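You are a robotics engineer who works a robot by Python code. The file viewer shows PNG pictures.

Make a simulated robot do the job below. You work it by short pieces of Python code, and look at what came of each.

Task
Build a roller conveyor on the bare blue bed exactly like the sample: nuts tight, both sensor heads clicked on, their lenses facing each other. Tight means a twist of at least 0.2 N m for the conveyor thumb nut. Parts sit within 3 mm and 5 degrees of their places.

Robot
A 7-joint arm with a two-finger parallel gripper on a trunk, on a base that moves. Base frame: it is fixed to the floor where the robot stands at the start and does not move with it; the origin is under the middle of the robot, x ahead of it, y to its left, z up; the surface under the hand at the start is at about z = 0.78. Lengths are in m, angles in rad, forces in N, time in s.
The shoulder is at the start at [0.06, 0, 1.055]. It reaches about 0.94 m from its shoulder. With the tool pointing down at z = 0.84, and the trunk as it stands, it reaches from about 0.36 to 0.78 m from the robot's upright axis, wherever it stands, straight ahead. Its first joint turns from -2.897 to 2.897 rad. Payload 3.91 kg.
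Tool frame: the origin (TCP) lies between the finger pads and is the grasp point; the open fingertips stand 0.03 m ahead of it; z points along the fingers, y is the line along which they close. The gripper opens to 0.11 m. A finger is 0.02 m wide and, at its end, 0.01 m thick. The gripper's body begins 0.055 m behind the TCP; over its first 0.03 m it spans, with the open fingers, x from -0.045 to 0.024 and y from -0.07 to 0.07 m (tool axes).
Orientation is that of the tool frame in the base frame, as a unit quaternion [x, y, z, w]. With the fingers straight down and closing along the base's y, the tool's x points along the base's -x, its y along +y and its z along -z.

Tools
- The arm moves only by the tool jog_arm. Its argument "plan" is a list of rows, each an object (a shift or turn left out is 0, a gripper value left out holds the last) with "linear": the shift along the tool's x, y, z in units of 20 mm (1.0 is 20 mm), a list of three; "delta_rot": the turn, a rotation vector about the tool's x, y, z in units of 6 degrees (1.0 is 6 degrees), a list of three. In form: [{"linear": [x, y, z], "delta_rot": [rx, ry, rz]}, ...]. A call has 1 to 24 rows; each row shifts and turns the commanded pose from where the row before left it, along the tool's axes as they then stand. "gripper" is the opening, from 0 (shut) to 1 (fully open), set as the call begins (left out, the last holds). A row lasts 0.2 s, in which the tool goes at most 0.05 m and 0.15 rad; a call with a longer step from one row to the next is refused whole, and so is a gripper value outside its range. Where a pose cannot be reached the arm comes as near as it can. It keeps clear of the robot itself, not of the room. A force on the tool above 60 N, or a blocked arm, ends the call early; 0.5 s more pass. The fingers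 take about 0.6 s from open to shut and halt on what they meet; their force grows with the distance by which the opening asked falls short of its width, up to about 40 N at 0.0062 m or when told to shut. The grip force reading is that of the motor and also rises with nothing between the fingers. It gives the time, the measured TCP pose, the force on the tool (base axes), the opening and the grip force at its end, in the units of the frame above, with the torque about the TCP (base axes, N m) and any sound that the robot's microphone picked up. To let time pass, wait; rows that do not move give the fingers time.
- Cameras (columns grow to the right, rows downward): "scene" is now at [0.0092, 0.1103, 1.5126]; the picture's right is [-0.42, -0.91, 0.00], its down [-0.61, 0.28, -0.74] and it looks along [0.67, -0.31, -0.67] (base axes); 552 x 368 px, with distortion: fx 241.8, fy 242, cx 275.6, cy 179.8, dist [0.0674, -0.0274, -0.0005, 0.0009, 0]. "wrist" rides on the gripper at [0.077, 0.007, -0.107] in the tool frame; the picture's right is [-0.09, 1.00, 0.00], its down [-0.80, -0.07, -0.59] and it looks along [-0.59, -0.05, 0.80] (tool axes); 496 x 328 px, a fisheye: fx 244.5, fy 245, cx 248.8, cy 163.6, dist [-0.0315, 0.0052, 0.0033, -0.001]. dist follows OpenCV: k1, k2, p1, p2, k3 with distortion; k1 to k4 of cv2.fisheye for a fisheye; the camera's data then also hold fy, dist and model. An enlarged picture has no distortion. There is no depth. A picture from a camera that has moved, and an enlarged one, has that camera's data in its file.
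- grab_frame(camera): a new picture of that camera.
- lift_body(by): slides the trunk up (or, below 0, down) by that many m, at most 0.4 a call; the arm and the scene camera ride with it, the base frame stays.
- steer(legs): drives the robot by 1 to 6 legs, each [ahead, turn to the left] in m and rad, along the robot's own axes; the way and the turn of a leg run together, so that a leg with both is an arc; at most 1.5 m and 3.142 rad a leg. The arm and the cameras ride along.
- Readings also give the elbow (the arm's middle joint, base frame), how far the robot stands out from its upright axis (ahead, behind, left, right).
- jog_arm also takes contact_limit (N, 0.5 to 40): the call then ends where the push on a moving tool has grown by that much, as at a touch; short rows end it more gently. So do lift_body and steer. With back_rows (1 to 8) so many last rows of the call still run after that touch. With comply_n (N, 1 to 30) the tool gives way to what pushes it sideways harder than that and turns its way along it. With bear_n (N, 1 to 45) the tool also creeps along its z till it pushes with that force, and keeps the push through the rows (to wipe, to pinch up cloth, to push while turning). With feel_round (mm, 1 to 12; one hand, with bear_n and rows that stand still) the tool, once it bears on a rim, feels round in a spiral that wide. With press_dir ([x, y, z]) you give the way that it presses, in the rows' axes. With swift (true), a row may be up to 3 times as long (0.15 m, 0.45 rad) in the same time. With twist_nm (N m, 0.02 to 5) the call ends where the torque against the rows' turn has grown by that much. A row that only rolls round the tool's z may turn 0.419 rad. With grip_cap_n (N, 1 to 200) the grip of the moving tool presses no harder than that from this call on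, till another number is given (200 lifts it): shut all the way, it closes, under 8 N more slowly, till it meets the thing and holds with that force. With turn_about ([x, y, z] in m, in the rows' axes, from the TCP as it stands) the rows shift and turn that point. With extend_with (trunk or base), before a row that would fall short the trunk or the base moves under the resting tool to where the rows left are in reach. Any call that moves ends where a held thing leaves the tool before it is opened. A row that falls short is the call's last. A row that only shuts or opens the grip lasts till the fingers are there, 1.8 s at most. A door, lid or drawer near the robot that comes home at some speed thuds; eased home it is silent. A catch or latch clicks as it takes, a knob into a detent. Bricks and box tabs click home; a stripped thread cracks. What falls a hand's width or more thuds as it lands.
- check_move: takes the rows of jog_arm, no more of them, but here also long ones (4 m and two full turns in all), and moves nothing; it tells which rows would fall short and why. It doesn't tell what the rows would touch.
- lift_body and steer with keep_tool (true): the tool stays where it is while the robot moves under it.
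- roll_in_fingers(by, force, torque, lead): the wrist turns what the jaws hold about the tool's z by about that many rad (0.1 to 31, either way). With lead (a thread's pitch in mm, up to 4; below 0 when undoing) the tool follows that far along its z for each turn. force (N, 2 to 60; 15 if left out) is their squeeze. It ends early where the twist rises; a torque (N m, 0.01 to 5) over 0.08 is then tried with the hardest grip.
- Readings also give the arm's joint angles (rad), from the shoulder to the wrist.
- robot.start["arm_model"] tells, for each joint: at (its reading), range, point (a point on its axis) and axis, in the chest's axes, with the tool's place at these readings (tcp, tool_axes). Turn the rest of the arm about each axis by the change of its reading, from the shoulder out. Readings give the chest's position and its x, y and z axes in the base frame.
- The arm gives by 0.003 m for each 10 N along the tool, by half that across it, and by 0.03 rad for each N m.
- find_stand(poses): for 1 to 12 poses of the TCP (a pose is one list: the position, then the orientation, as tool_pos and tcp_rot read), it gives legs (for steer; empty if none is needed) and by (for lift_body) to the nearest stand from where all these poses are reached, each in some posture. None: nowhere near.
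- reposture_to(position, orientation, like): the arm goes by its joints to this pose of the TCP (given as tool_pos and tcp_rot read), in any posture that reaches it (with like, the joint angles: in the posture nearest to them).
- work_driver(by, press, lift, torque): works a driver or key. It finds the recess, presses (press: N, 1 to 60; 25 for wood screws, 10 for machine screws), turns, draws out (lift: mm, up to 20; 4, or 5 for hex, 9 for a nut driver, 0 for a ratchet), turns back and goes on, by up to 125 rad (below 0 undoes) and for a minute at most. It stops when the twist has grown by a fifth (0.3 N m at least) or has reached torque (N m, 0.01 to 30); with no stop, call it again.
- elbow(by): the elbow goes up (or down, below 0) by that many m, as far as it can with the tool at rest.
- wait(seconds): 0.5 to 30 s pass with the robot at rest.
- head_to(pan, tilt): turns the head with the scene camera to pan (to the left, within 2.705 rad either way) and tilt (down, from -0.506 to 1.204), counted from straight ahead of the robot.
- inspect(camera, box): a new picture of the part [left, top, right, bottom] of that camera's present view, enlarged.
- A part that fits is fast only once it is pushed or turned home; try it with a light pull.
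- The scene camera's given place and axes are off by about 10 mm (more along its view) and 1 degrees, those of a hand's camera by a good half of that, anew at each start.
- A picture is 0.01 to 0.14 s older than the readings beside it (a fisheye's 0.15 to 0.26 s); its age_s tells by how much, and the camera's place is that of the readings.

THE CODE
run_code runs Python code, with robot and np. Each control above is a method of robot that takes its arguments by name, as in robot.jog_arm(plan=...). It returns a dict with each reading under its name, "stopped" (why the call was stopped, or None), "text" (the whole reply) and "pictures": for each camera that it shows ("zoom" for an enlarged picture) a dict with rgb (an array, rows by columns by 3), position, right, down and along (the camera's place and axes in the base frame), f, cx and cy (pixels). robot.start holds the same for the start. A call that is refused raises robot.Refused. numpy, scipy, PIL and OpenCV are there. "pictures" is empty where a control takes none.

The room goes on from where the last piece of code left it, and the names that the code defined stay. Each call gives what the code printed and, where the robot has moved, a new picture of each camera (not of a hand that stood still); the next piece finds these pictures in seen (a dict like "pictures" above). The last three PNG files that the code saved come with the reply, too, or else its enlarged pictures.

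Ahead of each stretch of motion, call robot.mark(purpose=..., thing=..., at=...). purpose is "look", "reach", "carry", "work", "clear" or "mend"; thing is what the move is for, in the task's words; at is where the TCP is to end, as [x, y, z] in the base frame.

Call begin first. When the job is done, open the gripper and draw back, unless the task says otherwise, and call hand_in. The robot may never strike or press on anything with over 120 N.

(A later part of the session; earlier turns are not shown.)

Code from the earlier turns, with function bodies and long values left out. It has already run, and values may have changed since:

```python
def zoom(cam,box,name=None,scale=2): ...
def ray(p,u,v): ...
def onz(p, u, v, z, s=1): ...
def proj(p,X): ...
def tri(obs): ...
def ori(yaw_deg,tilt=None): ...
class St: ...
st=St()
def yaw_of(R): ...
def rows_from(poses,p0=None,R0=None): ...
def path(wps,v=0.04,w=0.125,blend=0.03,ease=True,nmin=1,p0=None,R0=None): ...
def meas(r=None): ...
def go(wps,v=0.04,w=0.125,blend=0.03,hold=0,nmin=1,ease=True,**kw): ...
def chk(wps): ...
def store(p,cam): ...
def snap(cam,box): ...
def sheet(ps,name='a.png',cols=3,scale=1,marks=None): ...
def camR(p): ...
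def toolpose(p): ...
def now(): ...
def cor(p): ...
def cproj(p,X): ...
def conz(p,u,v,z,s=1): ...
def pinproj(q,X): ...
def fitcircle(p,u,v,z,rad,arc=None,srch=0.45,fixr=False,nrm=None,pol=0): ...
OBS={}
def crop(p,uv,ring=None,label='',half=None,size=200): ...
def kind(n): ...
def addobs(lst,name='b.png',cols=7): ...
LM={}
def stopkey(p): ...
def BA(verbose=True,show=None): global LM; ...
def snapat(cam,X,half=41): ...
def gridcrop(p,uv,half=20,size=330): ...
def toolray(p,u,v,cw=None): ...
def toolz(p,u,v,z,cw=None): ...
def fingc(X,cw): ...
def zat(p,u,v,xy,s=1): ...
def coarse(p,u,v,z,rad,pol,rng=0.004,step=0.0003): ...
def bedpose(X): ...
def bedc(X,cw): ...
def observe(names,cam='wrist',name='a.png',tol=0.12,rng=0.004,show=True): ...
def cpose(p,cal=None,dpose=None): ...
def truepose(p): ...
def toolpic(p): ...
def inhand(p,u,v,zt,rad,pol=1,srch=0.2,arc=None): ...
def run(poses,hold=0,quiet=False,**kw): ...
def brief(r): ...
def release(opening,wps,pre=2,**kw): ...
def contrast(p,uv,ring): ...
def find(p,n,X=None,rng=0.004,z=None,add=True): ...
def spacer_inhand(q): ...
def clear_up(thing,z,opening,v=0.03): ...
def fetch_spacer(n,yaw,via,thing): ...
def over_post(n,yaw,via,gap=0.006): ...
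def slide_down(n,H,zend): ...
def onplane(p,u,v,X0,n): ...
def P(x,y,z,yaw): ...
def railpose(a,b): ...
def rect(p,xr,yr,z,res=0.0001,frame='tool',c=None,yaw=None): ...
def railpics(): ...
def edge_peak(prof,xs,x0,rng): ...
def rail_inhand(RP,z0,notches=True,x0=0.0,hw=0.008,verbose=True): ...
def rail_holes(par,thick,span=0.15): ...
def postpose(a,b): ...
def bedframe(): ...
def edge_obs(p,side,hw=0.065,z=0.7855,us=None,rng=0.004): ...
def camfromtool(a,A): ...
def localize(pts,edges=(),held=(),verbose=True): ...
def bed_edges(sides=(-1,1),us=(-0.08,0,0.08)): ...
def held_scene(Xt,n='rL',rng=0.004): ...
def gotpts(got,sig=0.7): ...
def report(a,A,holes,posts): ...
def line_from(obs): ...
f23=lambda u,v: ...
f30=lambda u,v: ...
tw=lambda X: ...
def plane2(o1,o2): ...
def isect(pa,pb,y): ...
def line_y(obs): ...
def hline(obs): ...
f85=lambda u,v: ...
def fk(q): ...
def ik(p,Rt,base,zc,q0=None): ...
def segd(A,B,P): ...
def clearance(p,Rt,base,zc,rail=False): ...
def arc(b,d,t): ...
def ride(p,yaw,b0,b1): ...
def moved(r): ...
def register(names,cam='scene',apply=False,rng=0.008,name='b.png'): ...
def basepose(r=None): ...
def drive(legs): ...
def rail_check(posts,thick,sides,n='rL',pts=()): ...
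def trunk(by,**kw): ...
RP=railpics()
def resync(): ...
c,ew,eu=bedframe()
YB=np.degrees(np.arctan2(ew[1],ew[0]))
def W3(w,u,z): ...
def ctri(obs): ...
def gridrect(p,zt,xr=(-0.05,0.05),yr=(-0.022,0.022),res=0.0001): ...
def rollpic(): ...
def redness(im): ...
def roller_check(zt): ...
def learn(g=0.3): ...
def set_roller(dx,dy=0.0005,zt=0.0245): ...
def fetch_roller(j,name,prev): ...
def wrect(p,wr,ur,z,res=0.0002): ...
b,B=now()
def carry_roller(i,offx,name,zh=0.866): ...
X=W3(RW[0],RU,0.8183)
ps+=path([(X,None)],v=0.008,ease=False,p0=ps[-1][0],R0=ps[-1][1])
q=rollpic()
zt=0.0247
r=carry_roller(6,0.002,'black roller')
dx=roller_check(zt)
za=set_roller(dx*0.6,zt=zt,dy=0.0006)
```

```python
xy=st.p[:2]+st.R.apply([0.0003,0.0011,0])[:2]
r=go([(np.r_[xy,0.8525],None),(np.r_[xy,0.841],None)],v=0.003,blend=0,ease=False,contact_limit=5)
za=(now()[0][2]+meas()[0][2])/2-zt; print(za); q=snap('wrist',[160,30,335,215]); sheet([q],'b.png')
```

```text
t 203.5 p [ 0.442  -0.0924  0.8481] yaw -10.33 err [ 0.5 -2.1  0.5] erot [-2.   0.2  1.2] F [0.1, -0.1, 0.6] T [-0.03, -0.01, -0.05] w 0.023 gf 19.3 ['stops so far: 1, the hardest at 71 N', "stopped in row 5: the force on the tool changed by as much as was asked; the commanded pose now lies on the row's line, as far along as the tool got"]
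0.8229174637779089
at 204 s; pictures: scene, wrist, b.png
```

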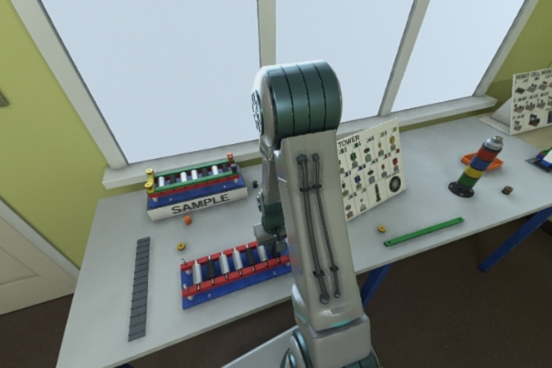

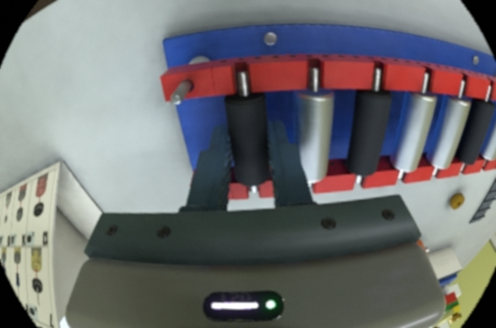

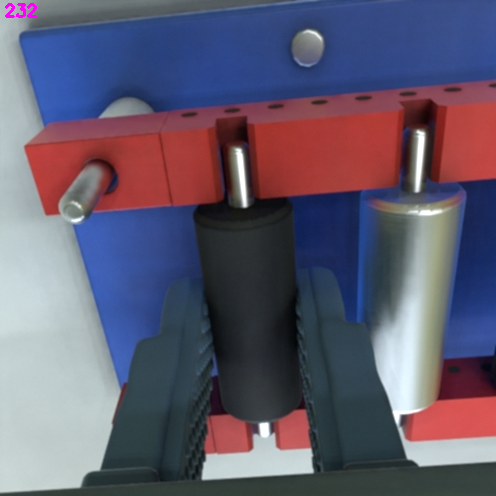

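```python
robot.mark(purpose='clear',thing='black roller',at=[float(st.p[0]),float(st.p[1]),0.895])
release(0.26,[(np.r_[st.p[:2],0.895],None)],v=0.03); learn(0.3)
qa=snap('wrist',[215,40,455,200]); sheet([qa],'c.png',scale=2)
gc,gy=railpose('g1L','g1R'); X=gc+0.02*np.array([np.cos(np.radians(gy)),np.sin(np.radians(gy)),0]); print(gc,gy)
robot.mark(purpose='reach',thing='first green rail',at=[float(X[0]),float(X[1]),0.8135])
ps=path([([0.40,-0.18,0.925],ori(-28)),([0.31,-0.42,0.92],ori(-78)),(np.r_[X[:2],0.89],ori(gy-180)),(np.r_[X[:2],0.85],None)],v=0.04,blend=0.05)
cl=min(min(v for k,v in clearance(p_,R_,basepose(),1.055).items() if k not in('e','q4')) for p_,R_ in ps[::2]); txt=robot.check_move(plan=rows_from(ps))['text']; print(cl,txt)
assert cl>0.04 and 'every row' in txt
r=run(ps,hold=2,gripper=0.30); learn(0.3)
RP=railpics(); b,B=now()
sheet([gridrect(p,b[2]-0.7905,(-0.06,0.08),(-0.014,0.014),0.00012) for p in RP],'a.png',cols=1)
```

```text
t 205.2 p [ 0.4439 -0.0934  0.895 ] yaw -10.33 err [ 2.4 -3.1  0. ] erot [-2.   0.2  1.2] F [0.3, 0.0, -0.1] T [0.0, 0.02, -0.01] w 0.0284 gf 0.0 ['stops so far: 1, the hardest at 71 N']
[ 0.2638 -0.6023  0.7901] 79.70908100041882
0.091 every row is in reach
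t 209.0 p [ 0.2673 -0.5817  0.848 ] yaw -100.07 err [-0.1  0.9 -2. ] erot [-1.5 -1.3  3.9] F [0.7, 0.9, 0.2] T [0.01, 0.02, -0.01] w 0.0325 gf 0.1 ['mean force: [0.4, -0.1, -0.54]', 'stops so far: 1, the hardest at 71 N']
at 209 s; pictures: scene, wrist, c.png, a.png
```

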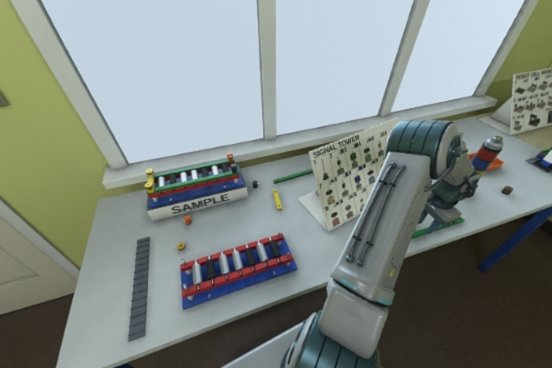

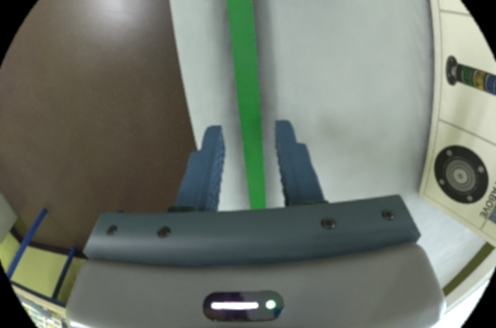

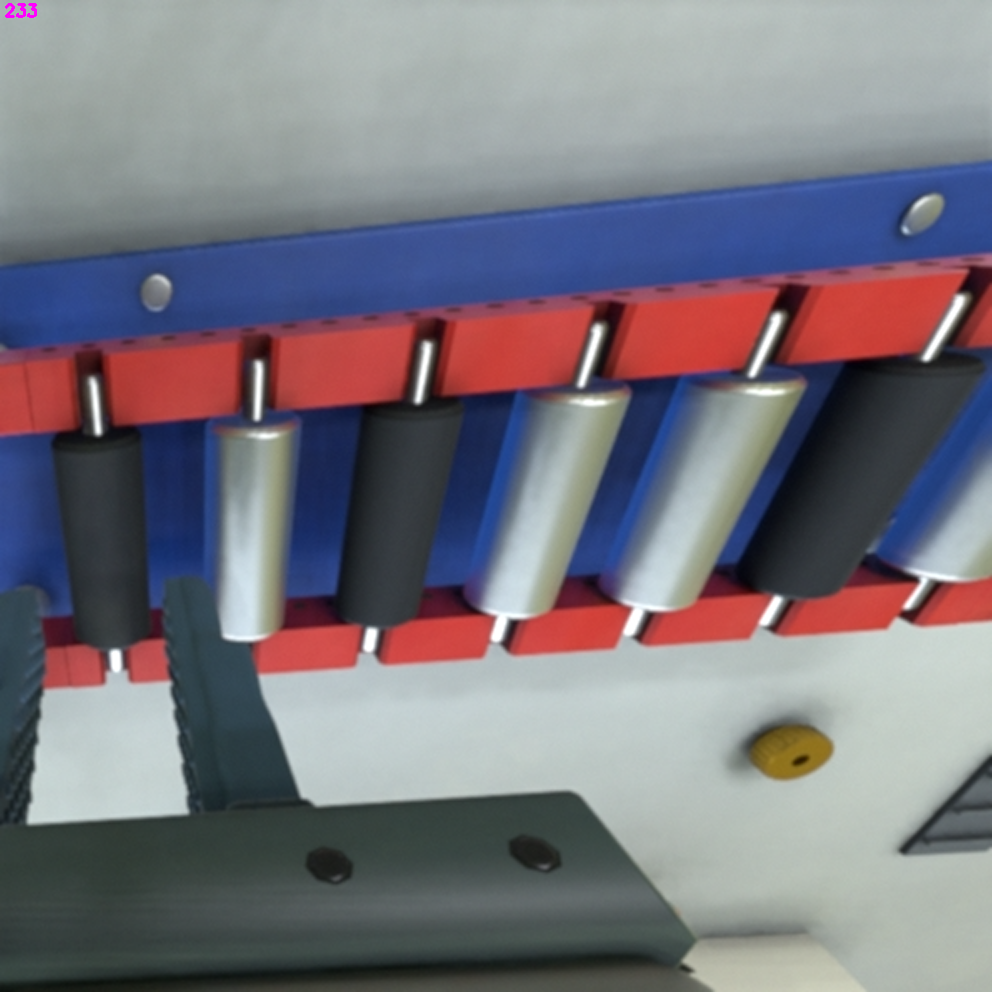

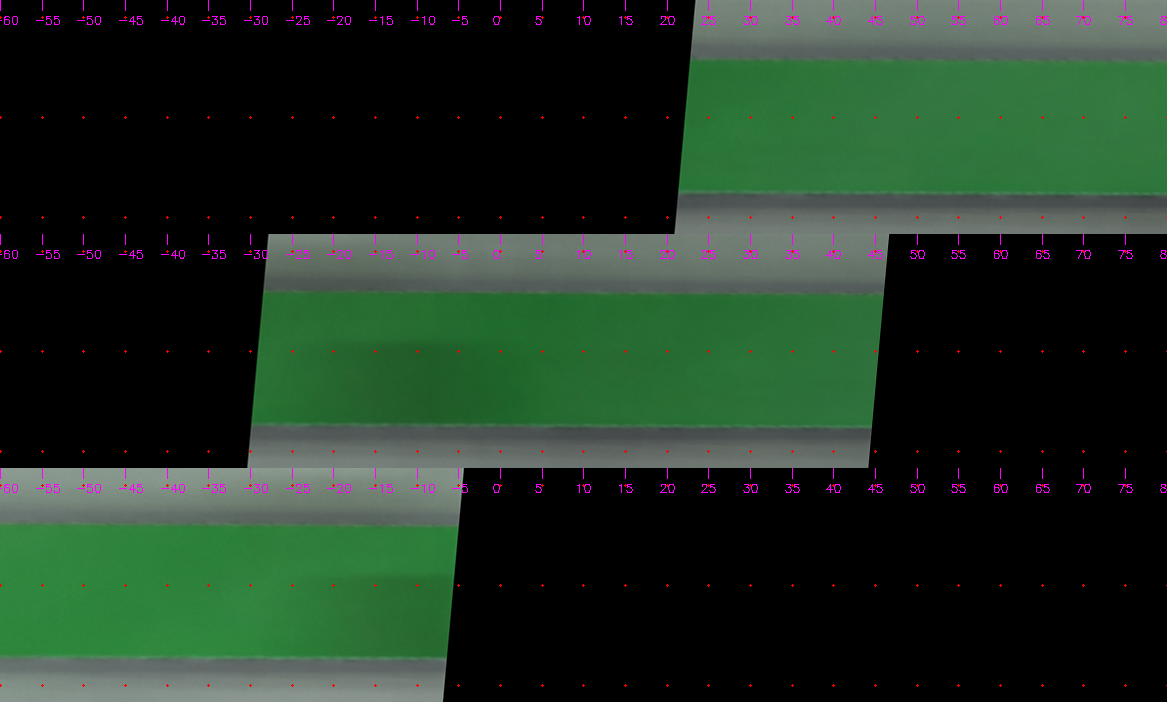

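```python
sb=snap('scene',[175,225,305,312]); sheet([sb],'c.png',scale=2.5)
xy=st.p[:2]+st.R.apply([0,0.0008,0])[:2]
ps=path([(np.r_[xy,0.832],ori(yaw_of(st.R)-0.2))],v=0.015,ease=False)
ps+=path([(np.r_[xy,0.814],None)],v=0.007,ease=False,p0=ps[-1][0],R0=ps[-1][1])
r=run(ps,hold=2); assert not r['stopped'] and np.abs(r['ft_force']).max()<3
RP=railpics(); b,B=now(); print(b); par=rail_inhand(RP,b[2]-0.7905,notches=False,x0=-0.02)
```

```text
t 210.5 p [ 0.2688 -0.5802  0.8136] yaw -100.07 err [ 0.5  2.1 -0.4] erot [-1.5 -1.3  6.3] F [-0.4, -0.3, 0.1] T [0.0, 0.01, -0.02] w 0.0325 gf 0.1 ['mean force: [0.15, -0.15, -0.04]', 'stops so far: 1, the hardest at 71 N']
[ 0.2666 -0.5782  0.8149]
rail x0,y0,z0,pitch,yaw (mm,mrad) [-20.     0.55  25.38  -1.67   3.29] n 56 0 res 0.32
at 211 s; pictures: scene, wrist, c.png
```

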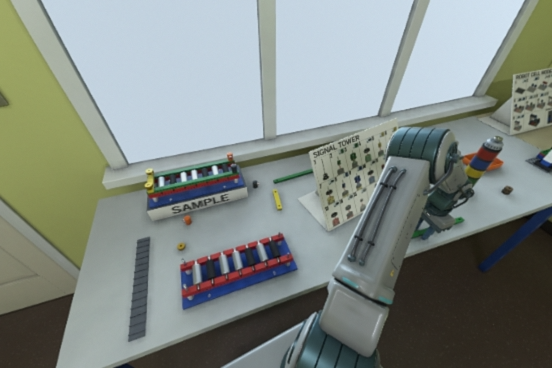

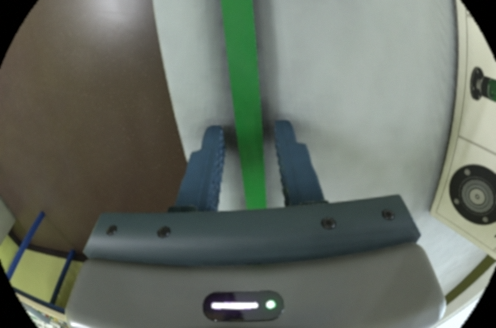

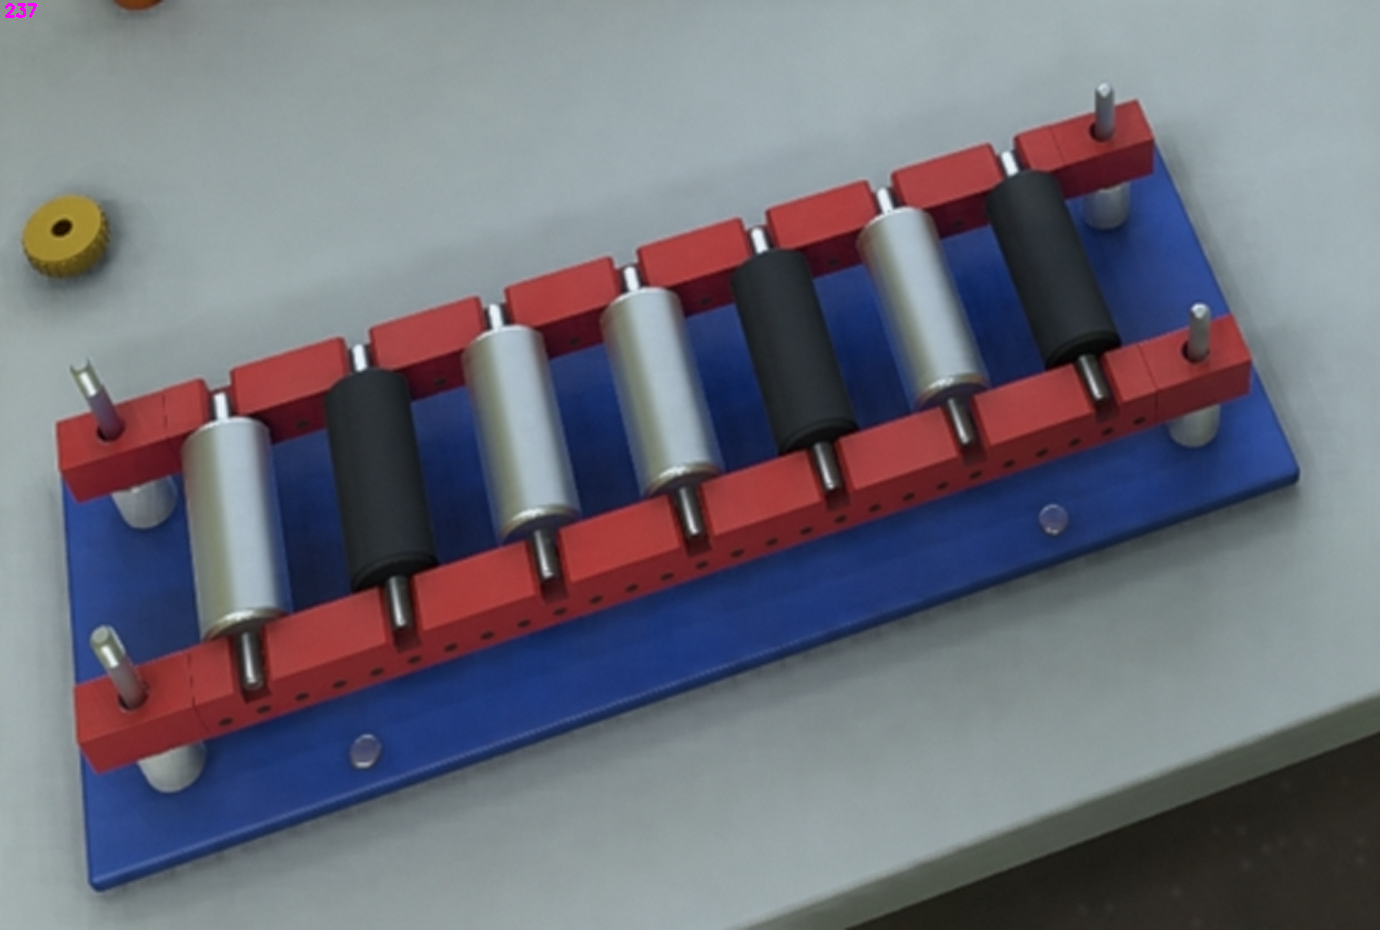

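```python
r=go([(st.p+st.R.apply([-0.002,0.0004,0.0024]),None)],hold=1)
r=go([(st.p,None)],hold=3,gripper=0.0,grip_cap_n=200); assert 0.013<r['gripper_width']<0.0175
RP=railpics(); b,B=now(); m=(b+meas()[0])/2; x0=float((gc-m)@B.apply([1,0,0])); print(m,x0); par=rail_inhand(RP,0.023,notches=False,x0=x0)
assert par[2]<0.0245
pc,py=postpose('LN','RN'); tgt=pc-ori(py-180).apply([x0,0,0])
robot.mark(purpose='carry',thing='first green rail onto the near posts',at=[float(tgt[0]),float(tgt[1]),0.863])
ps=path([(np.r_[st.p[:2],0.86],None),([0.29,-0.50,0.925],None),([0.41,-0.16,0.93],None),([tgt[0],tgt[1],0.93],ori(py-180-0.1))],v=0.035,blend=0.04)
ps+=path([([tgt[0],tgt[1],0.908],None)],v=0.007,ease=False,p0=ps[-1][0],R0=ps[-1][1])
cl=min(min(v for k,v in clearance(p_,R_,basepose(),1.055,True).items() if k not in('e','q4')) for p_,R_ in ps[::2]); print(len(ps),cl); assert cl>0.04
r=run(ps,hold=2); print(st.last['joint angles'])
RP=railpics(); par=rail_inhand(RP,par[2],notches=False,x0=x0)
```

```text
t 211.2 p [ 0.2675 -0.5832  0.8108] yaw -100.07 err [-0.8  1.2 -0.8] erot [-1.5 -1.3  6.3] F [0.2, 0.4, 0.7] T [-0.03, -0.01, -0.03] w 0.0325 gf 0.1 ['stops so far: 1, the hardest at 71 N']
t 212.3 p [ 0.2675 -0.5832  0.8107] yaw -100.62 err [-0.8  1.2 -0.9] erot [-0.  -0.  -3.5] F [-0.5, -0.2, -0.4] T [0.04, 0.0, 0.03] w 0.0153 gf 40.4 ['mean force: [-0.34, -0.09, 0.15]', 'stops so far: 1, the hardest at 71 N']
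[ 0.2673 -0.5829  0.8102] -0.019695701349848726
rail x0,y0,z0,pitch,yaw (mm,mrad) [-19.7   -0.12  21.98  -6.26  -0.44] n 56 0 res 0.32
26 0.071
t 213.8 p [ 0.2845 -0.5268  0.9048] yaw -100.55 err [0. 0. 0.] erot [0. 0. 0.] F [0.6, 0.3, 0.3] T [-0.01, -0.03, -0.02] w 0.0 gf 31.3 ['stops so far: 1, the hardest at 71 N', 'stopped in row 6: the held thing left the tool; the commanded pose is now the measured one']
[0.845, 0.735, -0.457, 1.653, 0.408, 0.845, 0.209]
rail x0,y0,z0,pitch,yaw (mm,mrad) [-19.7   -1.69  21.75  -0.46   3.42] n 24 0 res 0.28
at 214 s; pictures: scene, wrist, 623_zoom.png, 624_zoom.png, 625_zoom.png
```

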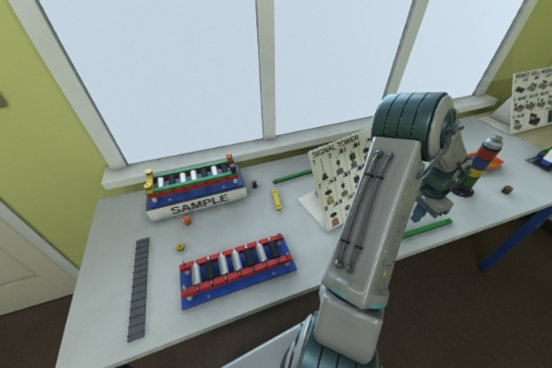

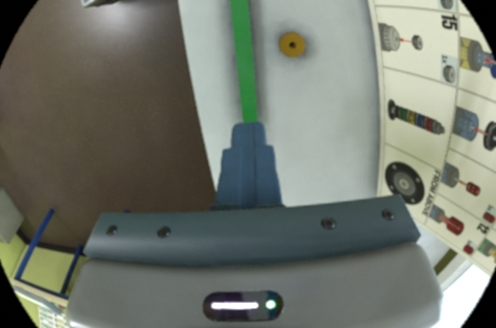

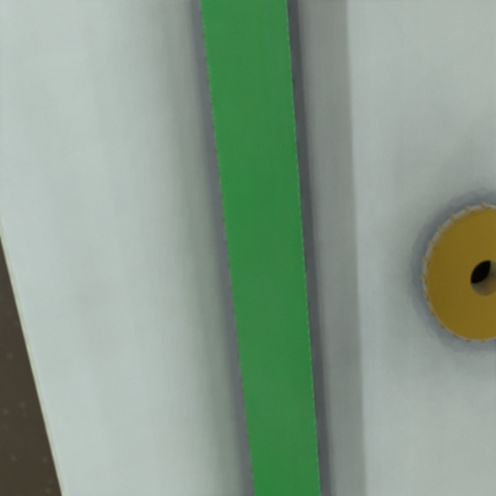

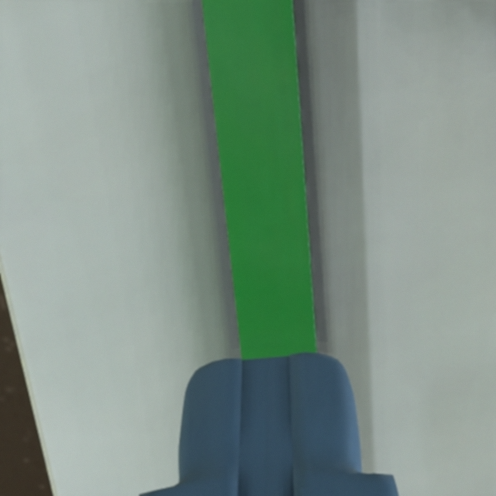

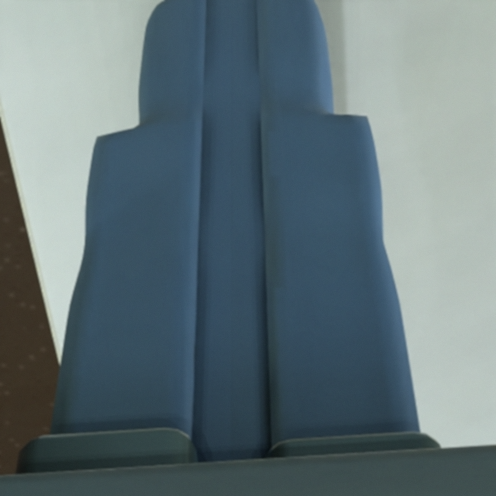

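```python
resync()
s1=snap('scene',[380,195,472,256]); q1=snap('wrist',[180,0,320,130])
im=wrect(s1,(0.33,0.41),(-0.73,-0.50),0.7901,0.0003); im2=wrect(q1,(0.33,0.45),(-0.50,-0.37),0.7901,0.0002)
print(tw(LM['g1L']),tw(LM['g1R']),tw(LM['nutR']))
sheet([s1,im,im2],'a.png',cols=3)
print([ (l['time_s'],l['gripper_width'],l['gripper_force']) for l in st.log[-3:]])
```

```text
[ 0.367 -0.395  0.79 ] [ 0.367 -0.695  0.79 ] [ 0.422 -0.408  0.792]
[(211.2, 0.0325, 0.1), (212.3, 0.0153, 40.4), (213.8, 0.0, 31.3)]
at 214 s; pictures: a.png
```

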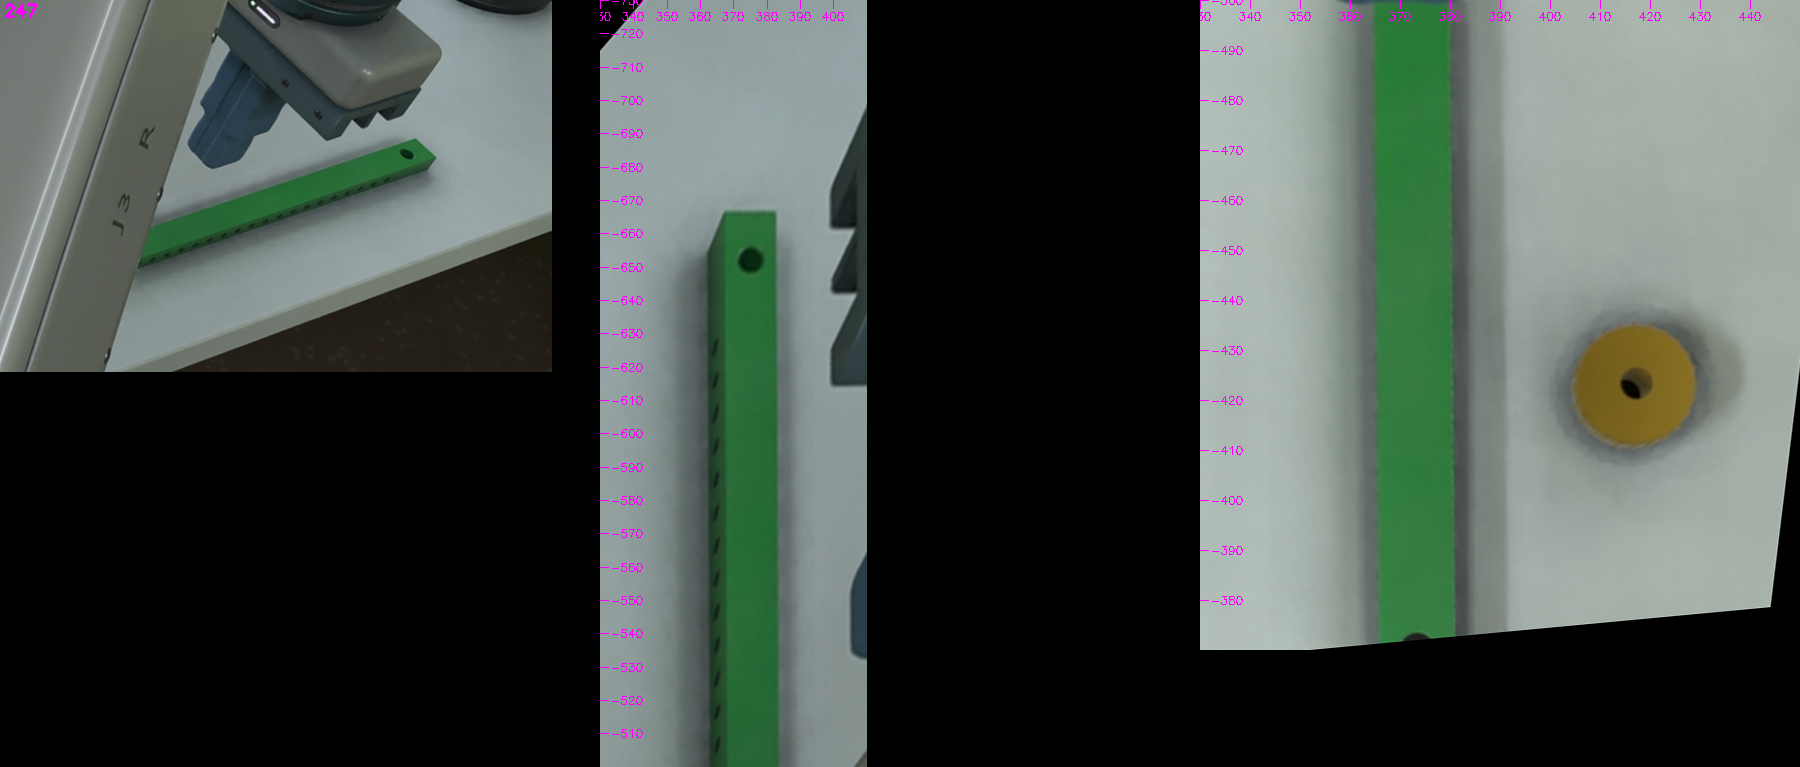

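```python
LM['g1R']=W3(0.3752,-0.652,0.7901)
uv,r_,C,im=find(s1,'g1R',add=False); print(tw(C),r_); LM['g1R']=C
gy=YB+90-0.3; gd=np.array([np.cos(np.radians(gy)),np.sin(np.radians(gy)),0]); LM['g1L']=C+0.3*gd; gc=C+0.15*gd
robot.mark(purpose='mend',thing='first green rail, gripped anew',at=[float(gc[0]),float(gc[1]),0.8105])
ps=path([(np.r_[gc[:2],0.87],ori(gy-180)),(np.r_[gc[:2],0.84],None)],v=0.025)
ps+=path([(np.r_[gc[:2],0.817],None)],v=0.008,ease=False,p0=ps[-1][0],R0=ps[-1][1])
r=run(ps,hold=2,gripper=0.30); learn(0.4)
RP=railpics(); b,B=now(); print(b); par=rail_inhand(RP,b[2]-0.7901,notches=False,x0=0)
```

```text
[ 0.375 -0.652  0.79 ] 0.003601612837590409
t 215.9 p [ 0.2808 -0.5615  0.8184] yaw -100.55 err [ 0.6 -0.3  1.4] erot [-3.1 -2.6  0.8] F [-1.0, 0.1, -0.9] T [-0.01, -0.04, 0.0] w 0.033 gf 0.0 ['mean force: [-0.26, 0.24, 0.21]', 'stops so far: 1, the hardest at 71 N']
[ 0.2817 -0.5607  0.8175]
rail x0,y0,z0,pitch,yaw (mm,mrad) [ 0.   -1.31 30.   -9.7   1.85] n 56 0 res 0.44
at 216 s; pictures: scene, wrist, 632_zoom.png, 633_zoom.png, 634_zoom.png
```

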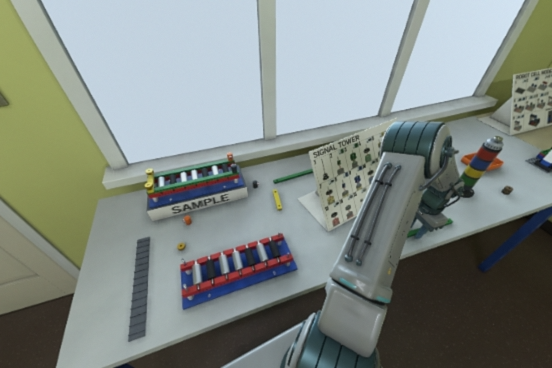

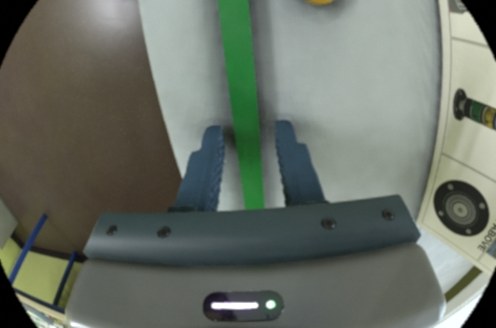

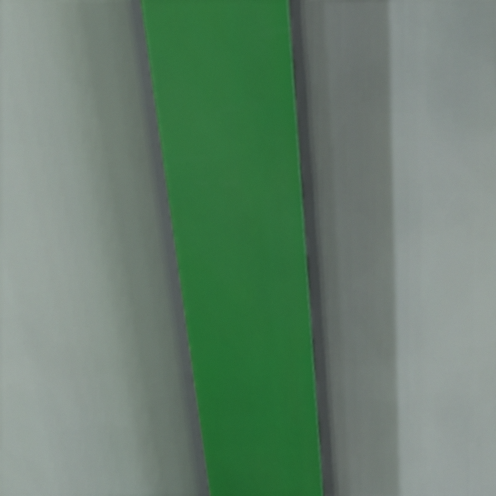

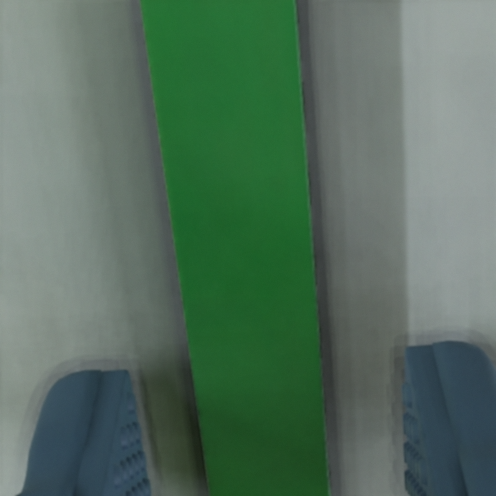

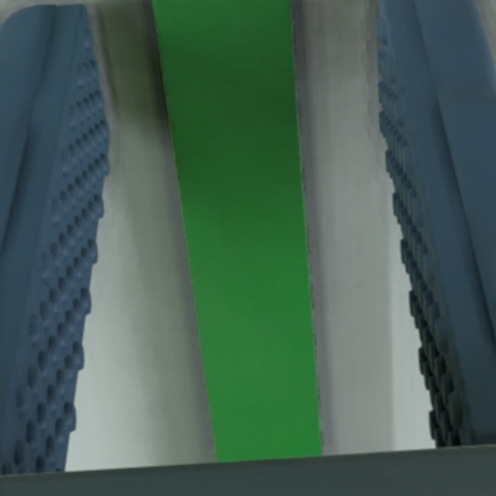

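```python
def touch_down(xy,zmin,back=0.001,limit=3,R=None):
    R=st.R if R is None else R
    ps=path([(np.r_[xy,st.p[2]-0.002],R),(np.r_[xy,zmin],None)],v=0.003,blend=0,ease=False)
    rows=rows_from(ps)+[{'linear':[0,0,-back/0.02]}]
    r=robot.jog_arm(plan=rows,contact_limit=limit,back_rows=1); st.last=r; st.log.append({k:v for k,v in r.items() if k!='pictures'})
    z=(now()[0][2]+meas()[0][2])/2; st.p=np.r_[xy,z]; st.R=R; brief(r); return r
r=touch_down(st.p[:2]+st.R.apply([0,-0.001,0])[:2],0.804)
r=go([(st.p,None)],hold=3,gripper=0.0,grip_cap_n=30)
RP=railpics(); b,B=now(); m=(b+meas()[0])/2; x0=float((gc-m)@B.apply([1,0,0])); print(m,x0); par=rail_inhand(RP,0.021,notches=False,x0=x0)
robot.mark(purpose='carry',thing='first green rail onto the near posts',at=[0.4207,0.0338,0.865])
r=go([(st.p+[0,0,0.025],None)],v=0.012,hold=3)
RP=railpics(); par=rail_inhand(RP,par[2],notches=False,x0=x0)
```

```text
t 217.5 p [ 0.2795 -0.5613  0.8108] yaw -100.55 err [-0.1 -0.3  0.6] erot [-3.1 -0.   0.7] F [0.4, 0.5, 0.7] T [0.03, 0.01, 0.0] w 0.033 gf 0.1 ['stops so far: 1, the hardest at 71 N', "stopped in row 6: the force on the tool changed by as much as was asked; the commanded pose now lies on the row's line, as far along as the tool got"]
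t 219.1 p [ 0.2792 -0.5613  0.8108] yaw -100.55 err [-0.4 -0.3  0.6] erot [-0.3 -0.3  0.7] F [-0.6, 1.0, 0.6] T [-0.07, -0.02, -0.01] w 0.0154 gf 25.3 ['mean force: [-0.21, 0.27, 0.44]', 'stops so far: 1, the hardest at 71 N']
[ 0.2795 -0.5615  0.8102] 0.0005008511568463396
rail x0,y0,z0,pitch,yaw (mm,mrad) [  0.5   -0.15  21.32 -10.48   1.67] n 54 0 res 0.41
t 220.6 p [ 0.2797 -0.561   0.8369] yaw -100.55 err [ 0.1 -0.   1.7] erot [-0.3 -0.3  0.7] F [0.1, 0.2, -0.7] T [0.01, -0.01, 0.04] w 0.0154 gf 25.6 ['mean force: [0.28, -0.17, -1.53]', 'stops so far: 1, the hardest at 71 N']
rail x0,y0,z0,pitch,yaw (mm,mrad) [ 0.5  -0.13 21.61 -5.93  1.  ] n 54 0 res 0.26
at 221 s; pictures: scene, wrist, 645_zoom.png, 646_zoom.png, 647_zoom.png
```

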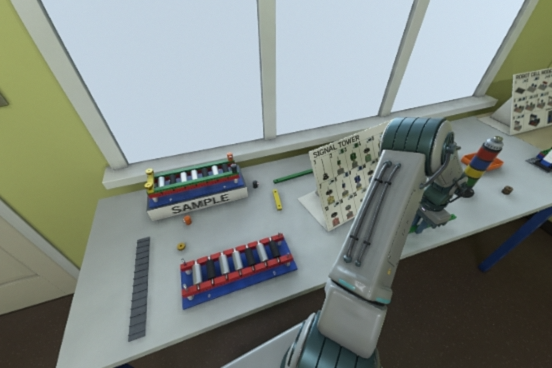

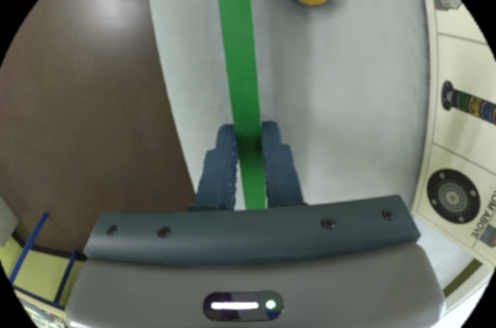

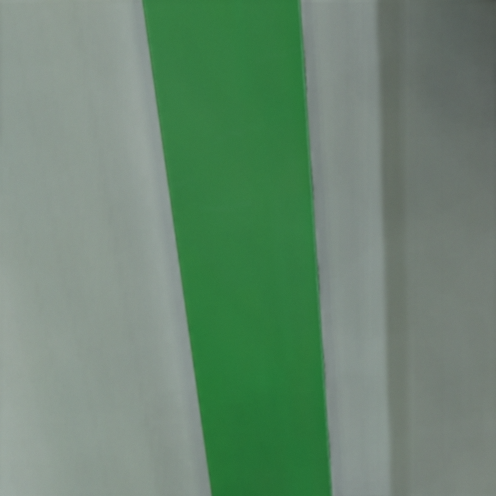

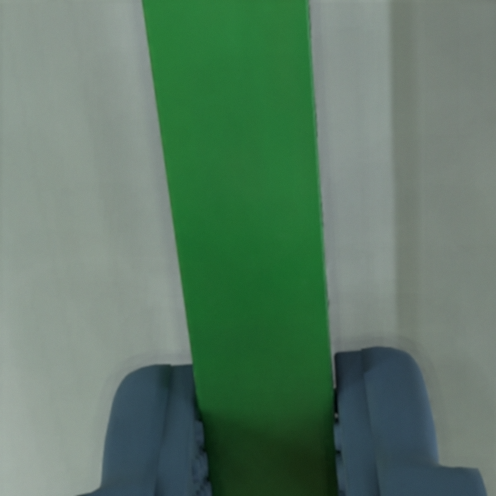

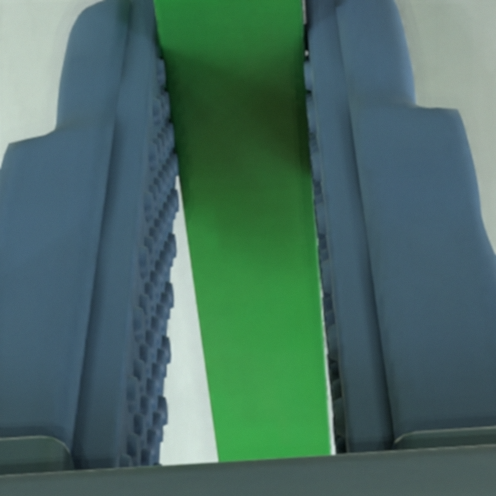

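```python
learn(0.3)
pc,py=postpose('LN','RN'); tgt=pc-ori(py-180).apply([x0,0,0])
ps=path([(W3(0.385,-0.40,0.88),None),(W3(0.40,-0.25,0.915),None),([tgt[0],tgt[1],0.92],ori(py-180))],v=0.028,blend=0.05)
ps+=path([([tgt[0],tgt[1],0.905],None)],v=0.007,ease=False,p0=ps[-1][0],R0=ps[-1][1])
cl=min(min(v for k,v in clearance(p_,R_,basepose(),1.055,True).items() if k not in('e','q4')) for p_,R_ in ps[::2]); print(len(ps),cl); assert cl>0.04
r=run(ps,hold=2); assert not r['stopped']; print(st.last['joint angles'])
RP=railpics(); par=rail_inhand(RP,par[2],notches=False,x0=x0)
def green_check(posts,sides,zbias=0.0015):
    E=bed_edges(sides=sides); got=observe(['scrRF','scrRN','scrLF','scrLN'],name='b.png',rng=0.004)
    for k in got: del OBS[k]
    pr=par.copy(); pr[2]-=zbias; pr[3]=0
    a,A=localize([],E); Xt=rail_holes(pr,0)[1]; hs,r_,im=held_scene(Xt,'g1L',rng=0.005); print('hole r',r_)
    zt=(a+A.apply(Xt))[2]; Cw=conz(hs[0],*hs[1],zt); loc=A.inv().apply(Cw-a); print('left hole in tool',loc,'model',Xt)
    pr[0]=loc[0]-0.15; sheet([hs[0],im],'c.png')
    return report(a,A,rail_holes(pr,0.011)[::-1],posts)
D=green_check(['LN','RN'],(-1,))
```

```text
27 0.075
t 227.0 p [0.4207 0.034  0.9037] yaw -100.55 err [-0.1  0.8 -1.3] erot [-1.5 -1.3 -4.1] F [-0.4, 0.1, -1.2] T [-0.01, -0.01, 0.03] w 0.0154 gf 25.8 ['mean force: [-0.12, -0.27, -1.43]', 'stops so far: 1, the hardest at 71 N']
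[-0.562, 0.297, -0.389, 2.442, 0.26, 0.435, 1.63]
rail x0,y0,z0,pitch,yaw (mm,mrad) [ 0.5   0.11 18.52  0.67  0.48] n 56 0 res 0.26
true-read [-0.3  0.1  0.   0.   0.3 -0.3] sd [0.29 0.79 0.79 1.98 1.94 0.85] cost 0.2 n 0 16 0 true-cmd [-0.4  1.3 -2. ] [-2.6 -3.4 -5.8]
hole r 0.0037777320658633636
left hole in tool [ 0.1497 -0.0019  0.017 ] model [0.1505 0.0002 0.017 ]
LN post-hole: across -0.56 along -0.26 dz -10.0
RN post-hole: across 1.32 along -0.30 dz -24.4
at 227 s; pictures: scene, wrist, b.png, c.png
```

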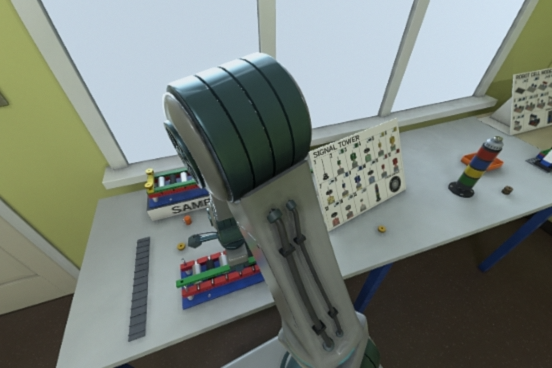

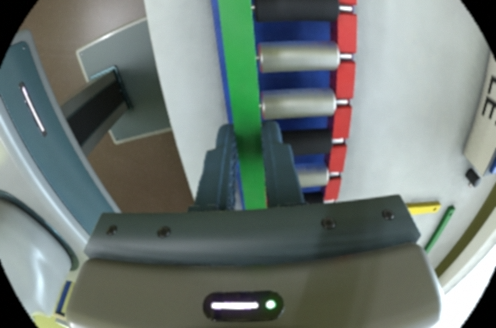

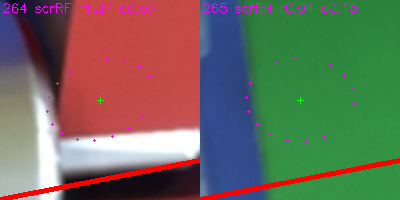

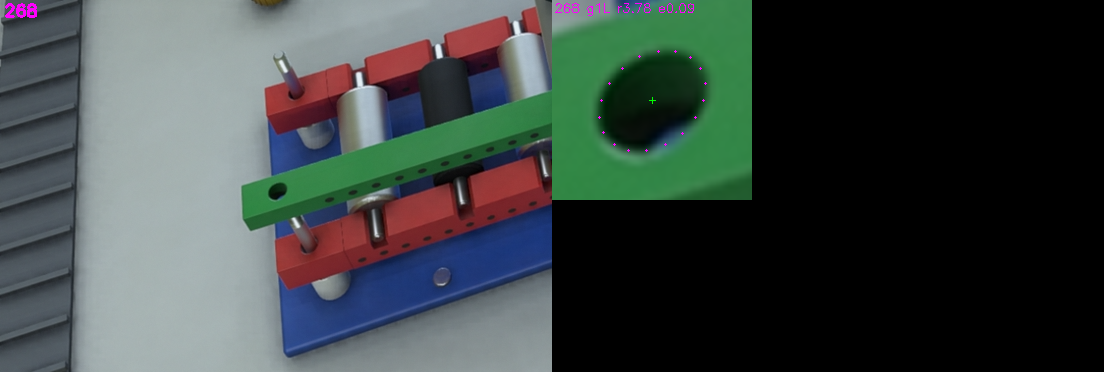

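```python
def green_check(posts,sides,z0=0.020):
    global par
    RP=railpics(); par=rail_inhand(RP,z0,notches=False,x0=par[0])
    E=bed_edges(sides=sides); pr=par.copy(); pr[2]=z0; pr[3]=0
    a,A=localize([],E); Xt=rail_holes(pr,0)[1]; hs,r_,im=held_scene(Xt,'g1L',rng=0.005); print('hole r',r_)
    zt=(a+A.apply(Xt))[2]; Cw=conz(hs[0],*hs[1],zt); loc=A.inv().apply(Cw-a); print('left hole in tool',loc,'model',Xt)
    pr[0]=loc[0]-0.15; sheet([hs[0],im],'c.png')
    return report(a,A,rail_holes(pr,0.011)[::-1],posts)
xy=st.p[:2]+(0.0003*ew-0.0007*eu)[:2]
r=go([(np.r_[xy,0.9018],ori(yaw_of(st.R)+0.25))],v=0.003,ease=False,hold=2)
D=green_check(['LN','RN'],(-1,))
```

```text
t 227.9 p [0.4224 0.0335 0.8999] yaw -100.14 err [ 1.4  1.  -1.9] erot [-3.1 -2.6 -1.3] F [-0.1, 0.7, -1.7] T [0.01, 0.01, -0.01] w 0.0154 gf 25.8 ['mean force: [-0.31, -0.07, -1.76]', 'stops so far: 1, the hardest at 71 N']
rail x0,y0,z0,pitch,yaw (mm,mrad) [  0.5    0.05  19.02 -12.01   1.97] n 56 0 res 0.27
true-read [-0.6  0.1  0.1 -0.1  0.4 -1.3] sd [0.3  0.79 0.8  1.99 1.97 0.95] cost 0.6 n 0 8 0 true-cmd [-0.1  1.5 -2.4] [-1.   0.3 -1.4]
hole r 0.003771055052135684
left hole in tool [ 0.15   -0.0001  0.02  ] model [0.1505 0.0003 0.02  ]
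LN post-hole: across 0.12 along -0.19 dz -3.7
RN post-hole: across -0.19 along -0.23 dz -17.8
at 228 s; pictures: scene, wrist, c.png
```

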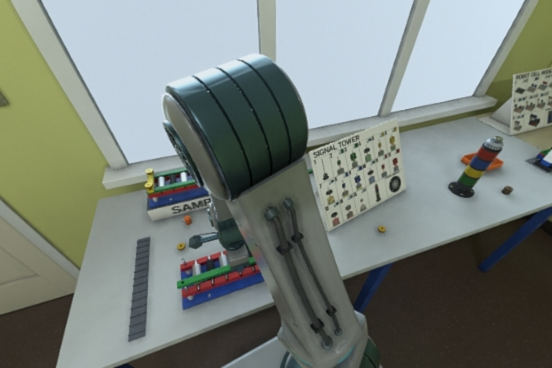

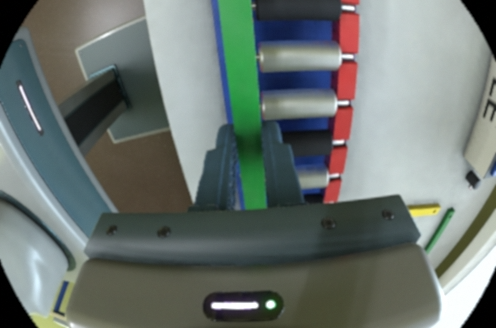

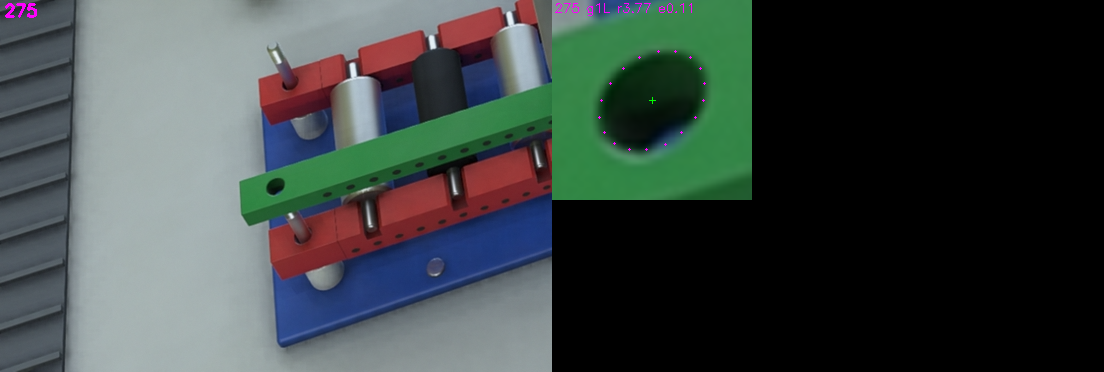

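```python
def trunk(by,**kw):
    p_,R_=st.p.copy(),st.R; r=robot.lift_body(by=by,**kw); st.last=r
    st.log.append({k:v for k,v in r.items() if k!='pictures'})
    if r['stopped']: resync()
    else: st.p=p_+[0,0,by]
    brief(r); print(r['chest position'],now()[0]); return r
r=trunk(-0.0335,contact_limit=3.5)
q=snapat('scene',LM['LN']); RP=railpics(); par2=rail_inhand(RP,0.02,notches=False,x0=par[0]); sheet([q,RP[1]],'c.png',scale=1.5)
```

```text
t 230.7 p [0.421  0.033  0.8663] yaw -100.14 err [ 0.   0.5 -2. ] erot [-3.1 -2.6 -1.3] F [-0.8, 0.3, -0.6] T [-0.02, 0.02, -0.04] w 0.0154 gf 26.0 ['stops so far: 1, the hardest at 71 N']
[0.0445, -0.0008, 1.0245] [0.4209 0.035  0.8662]
rail x0,y0,z0,pitch,yaw (mm,mrad) [ 0.5   0.09 18.82 -7.26  1.21] n 56 0 res 0.37
at 231 s; pictures: scene, wrist, c.png
```

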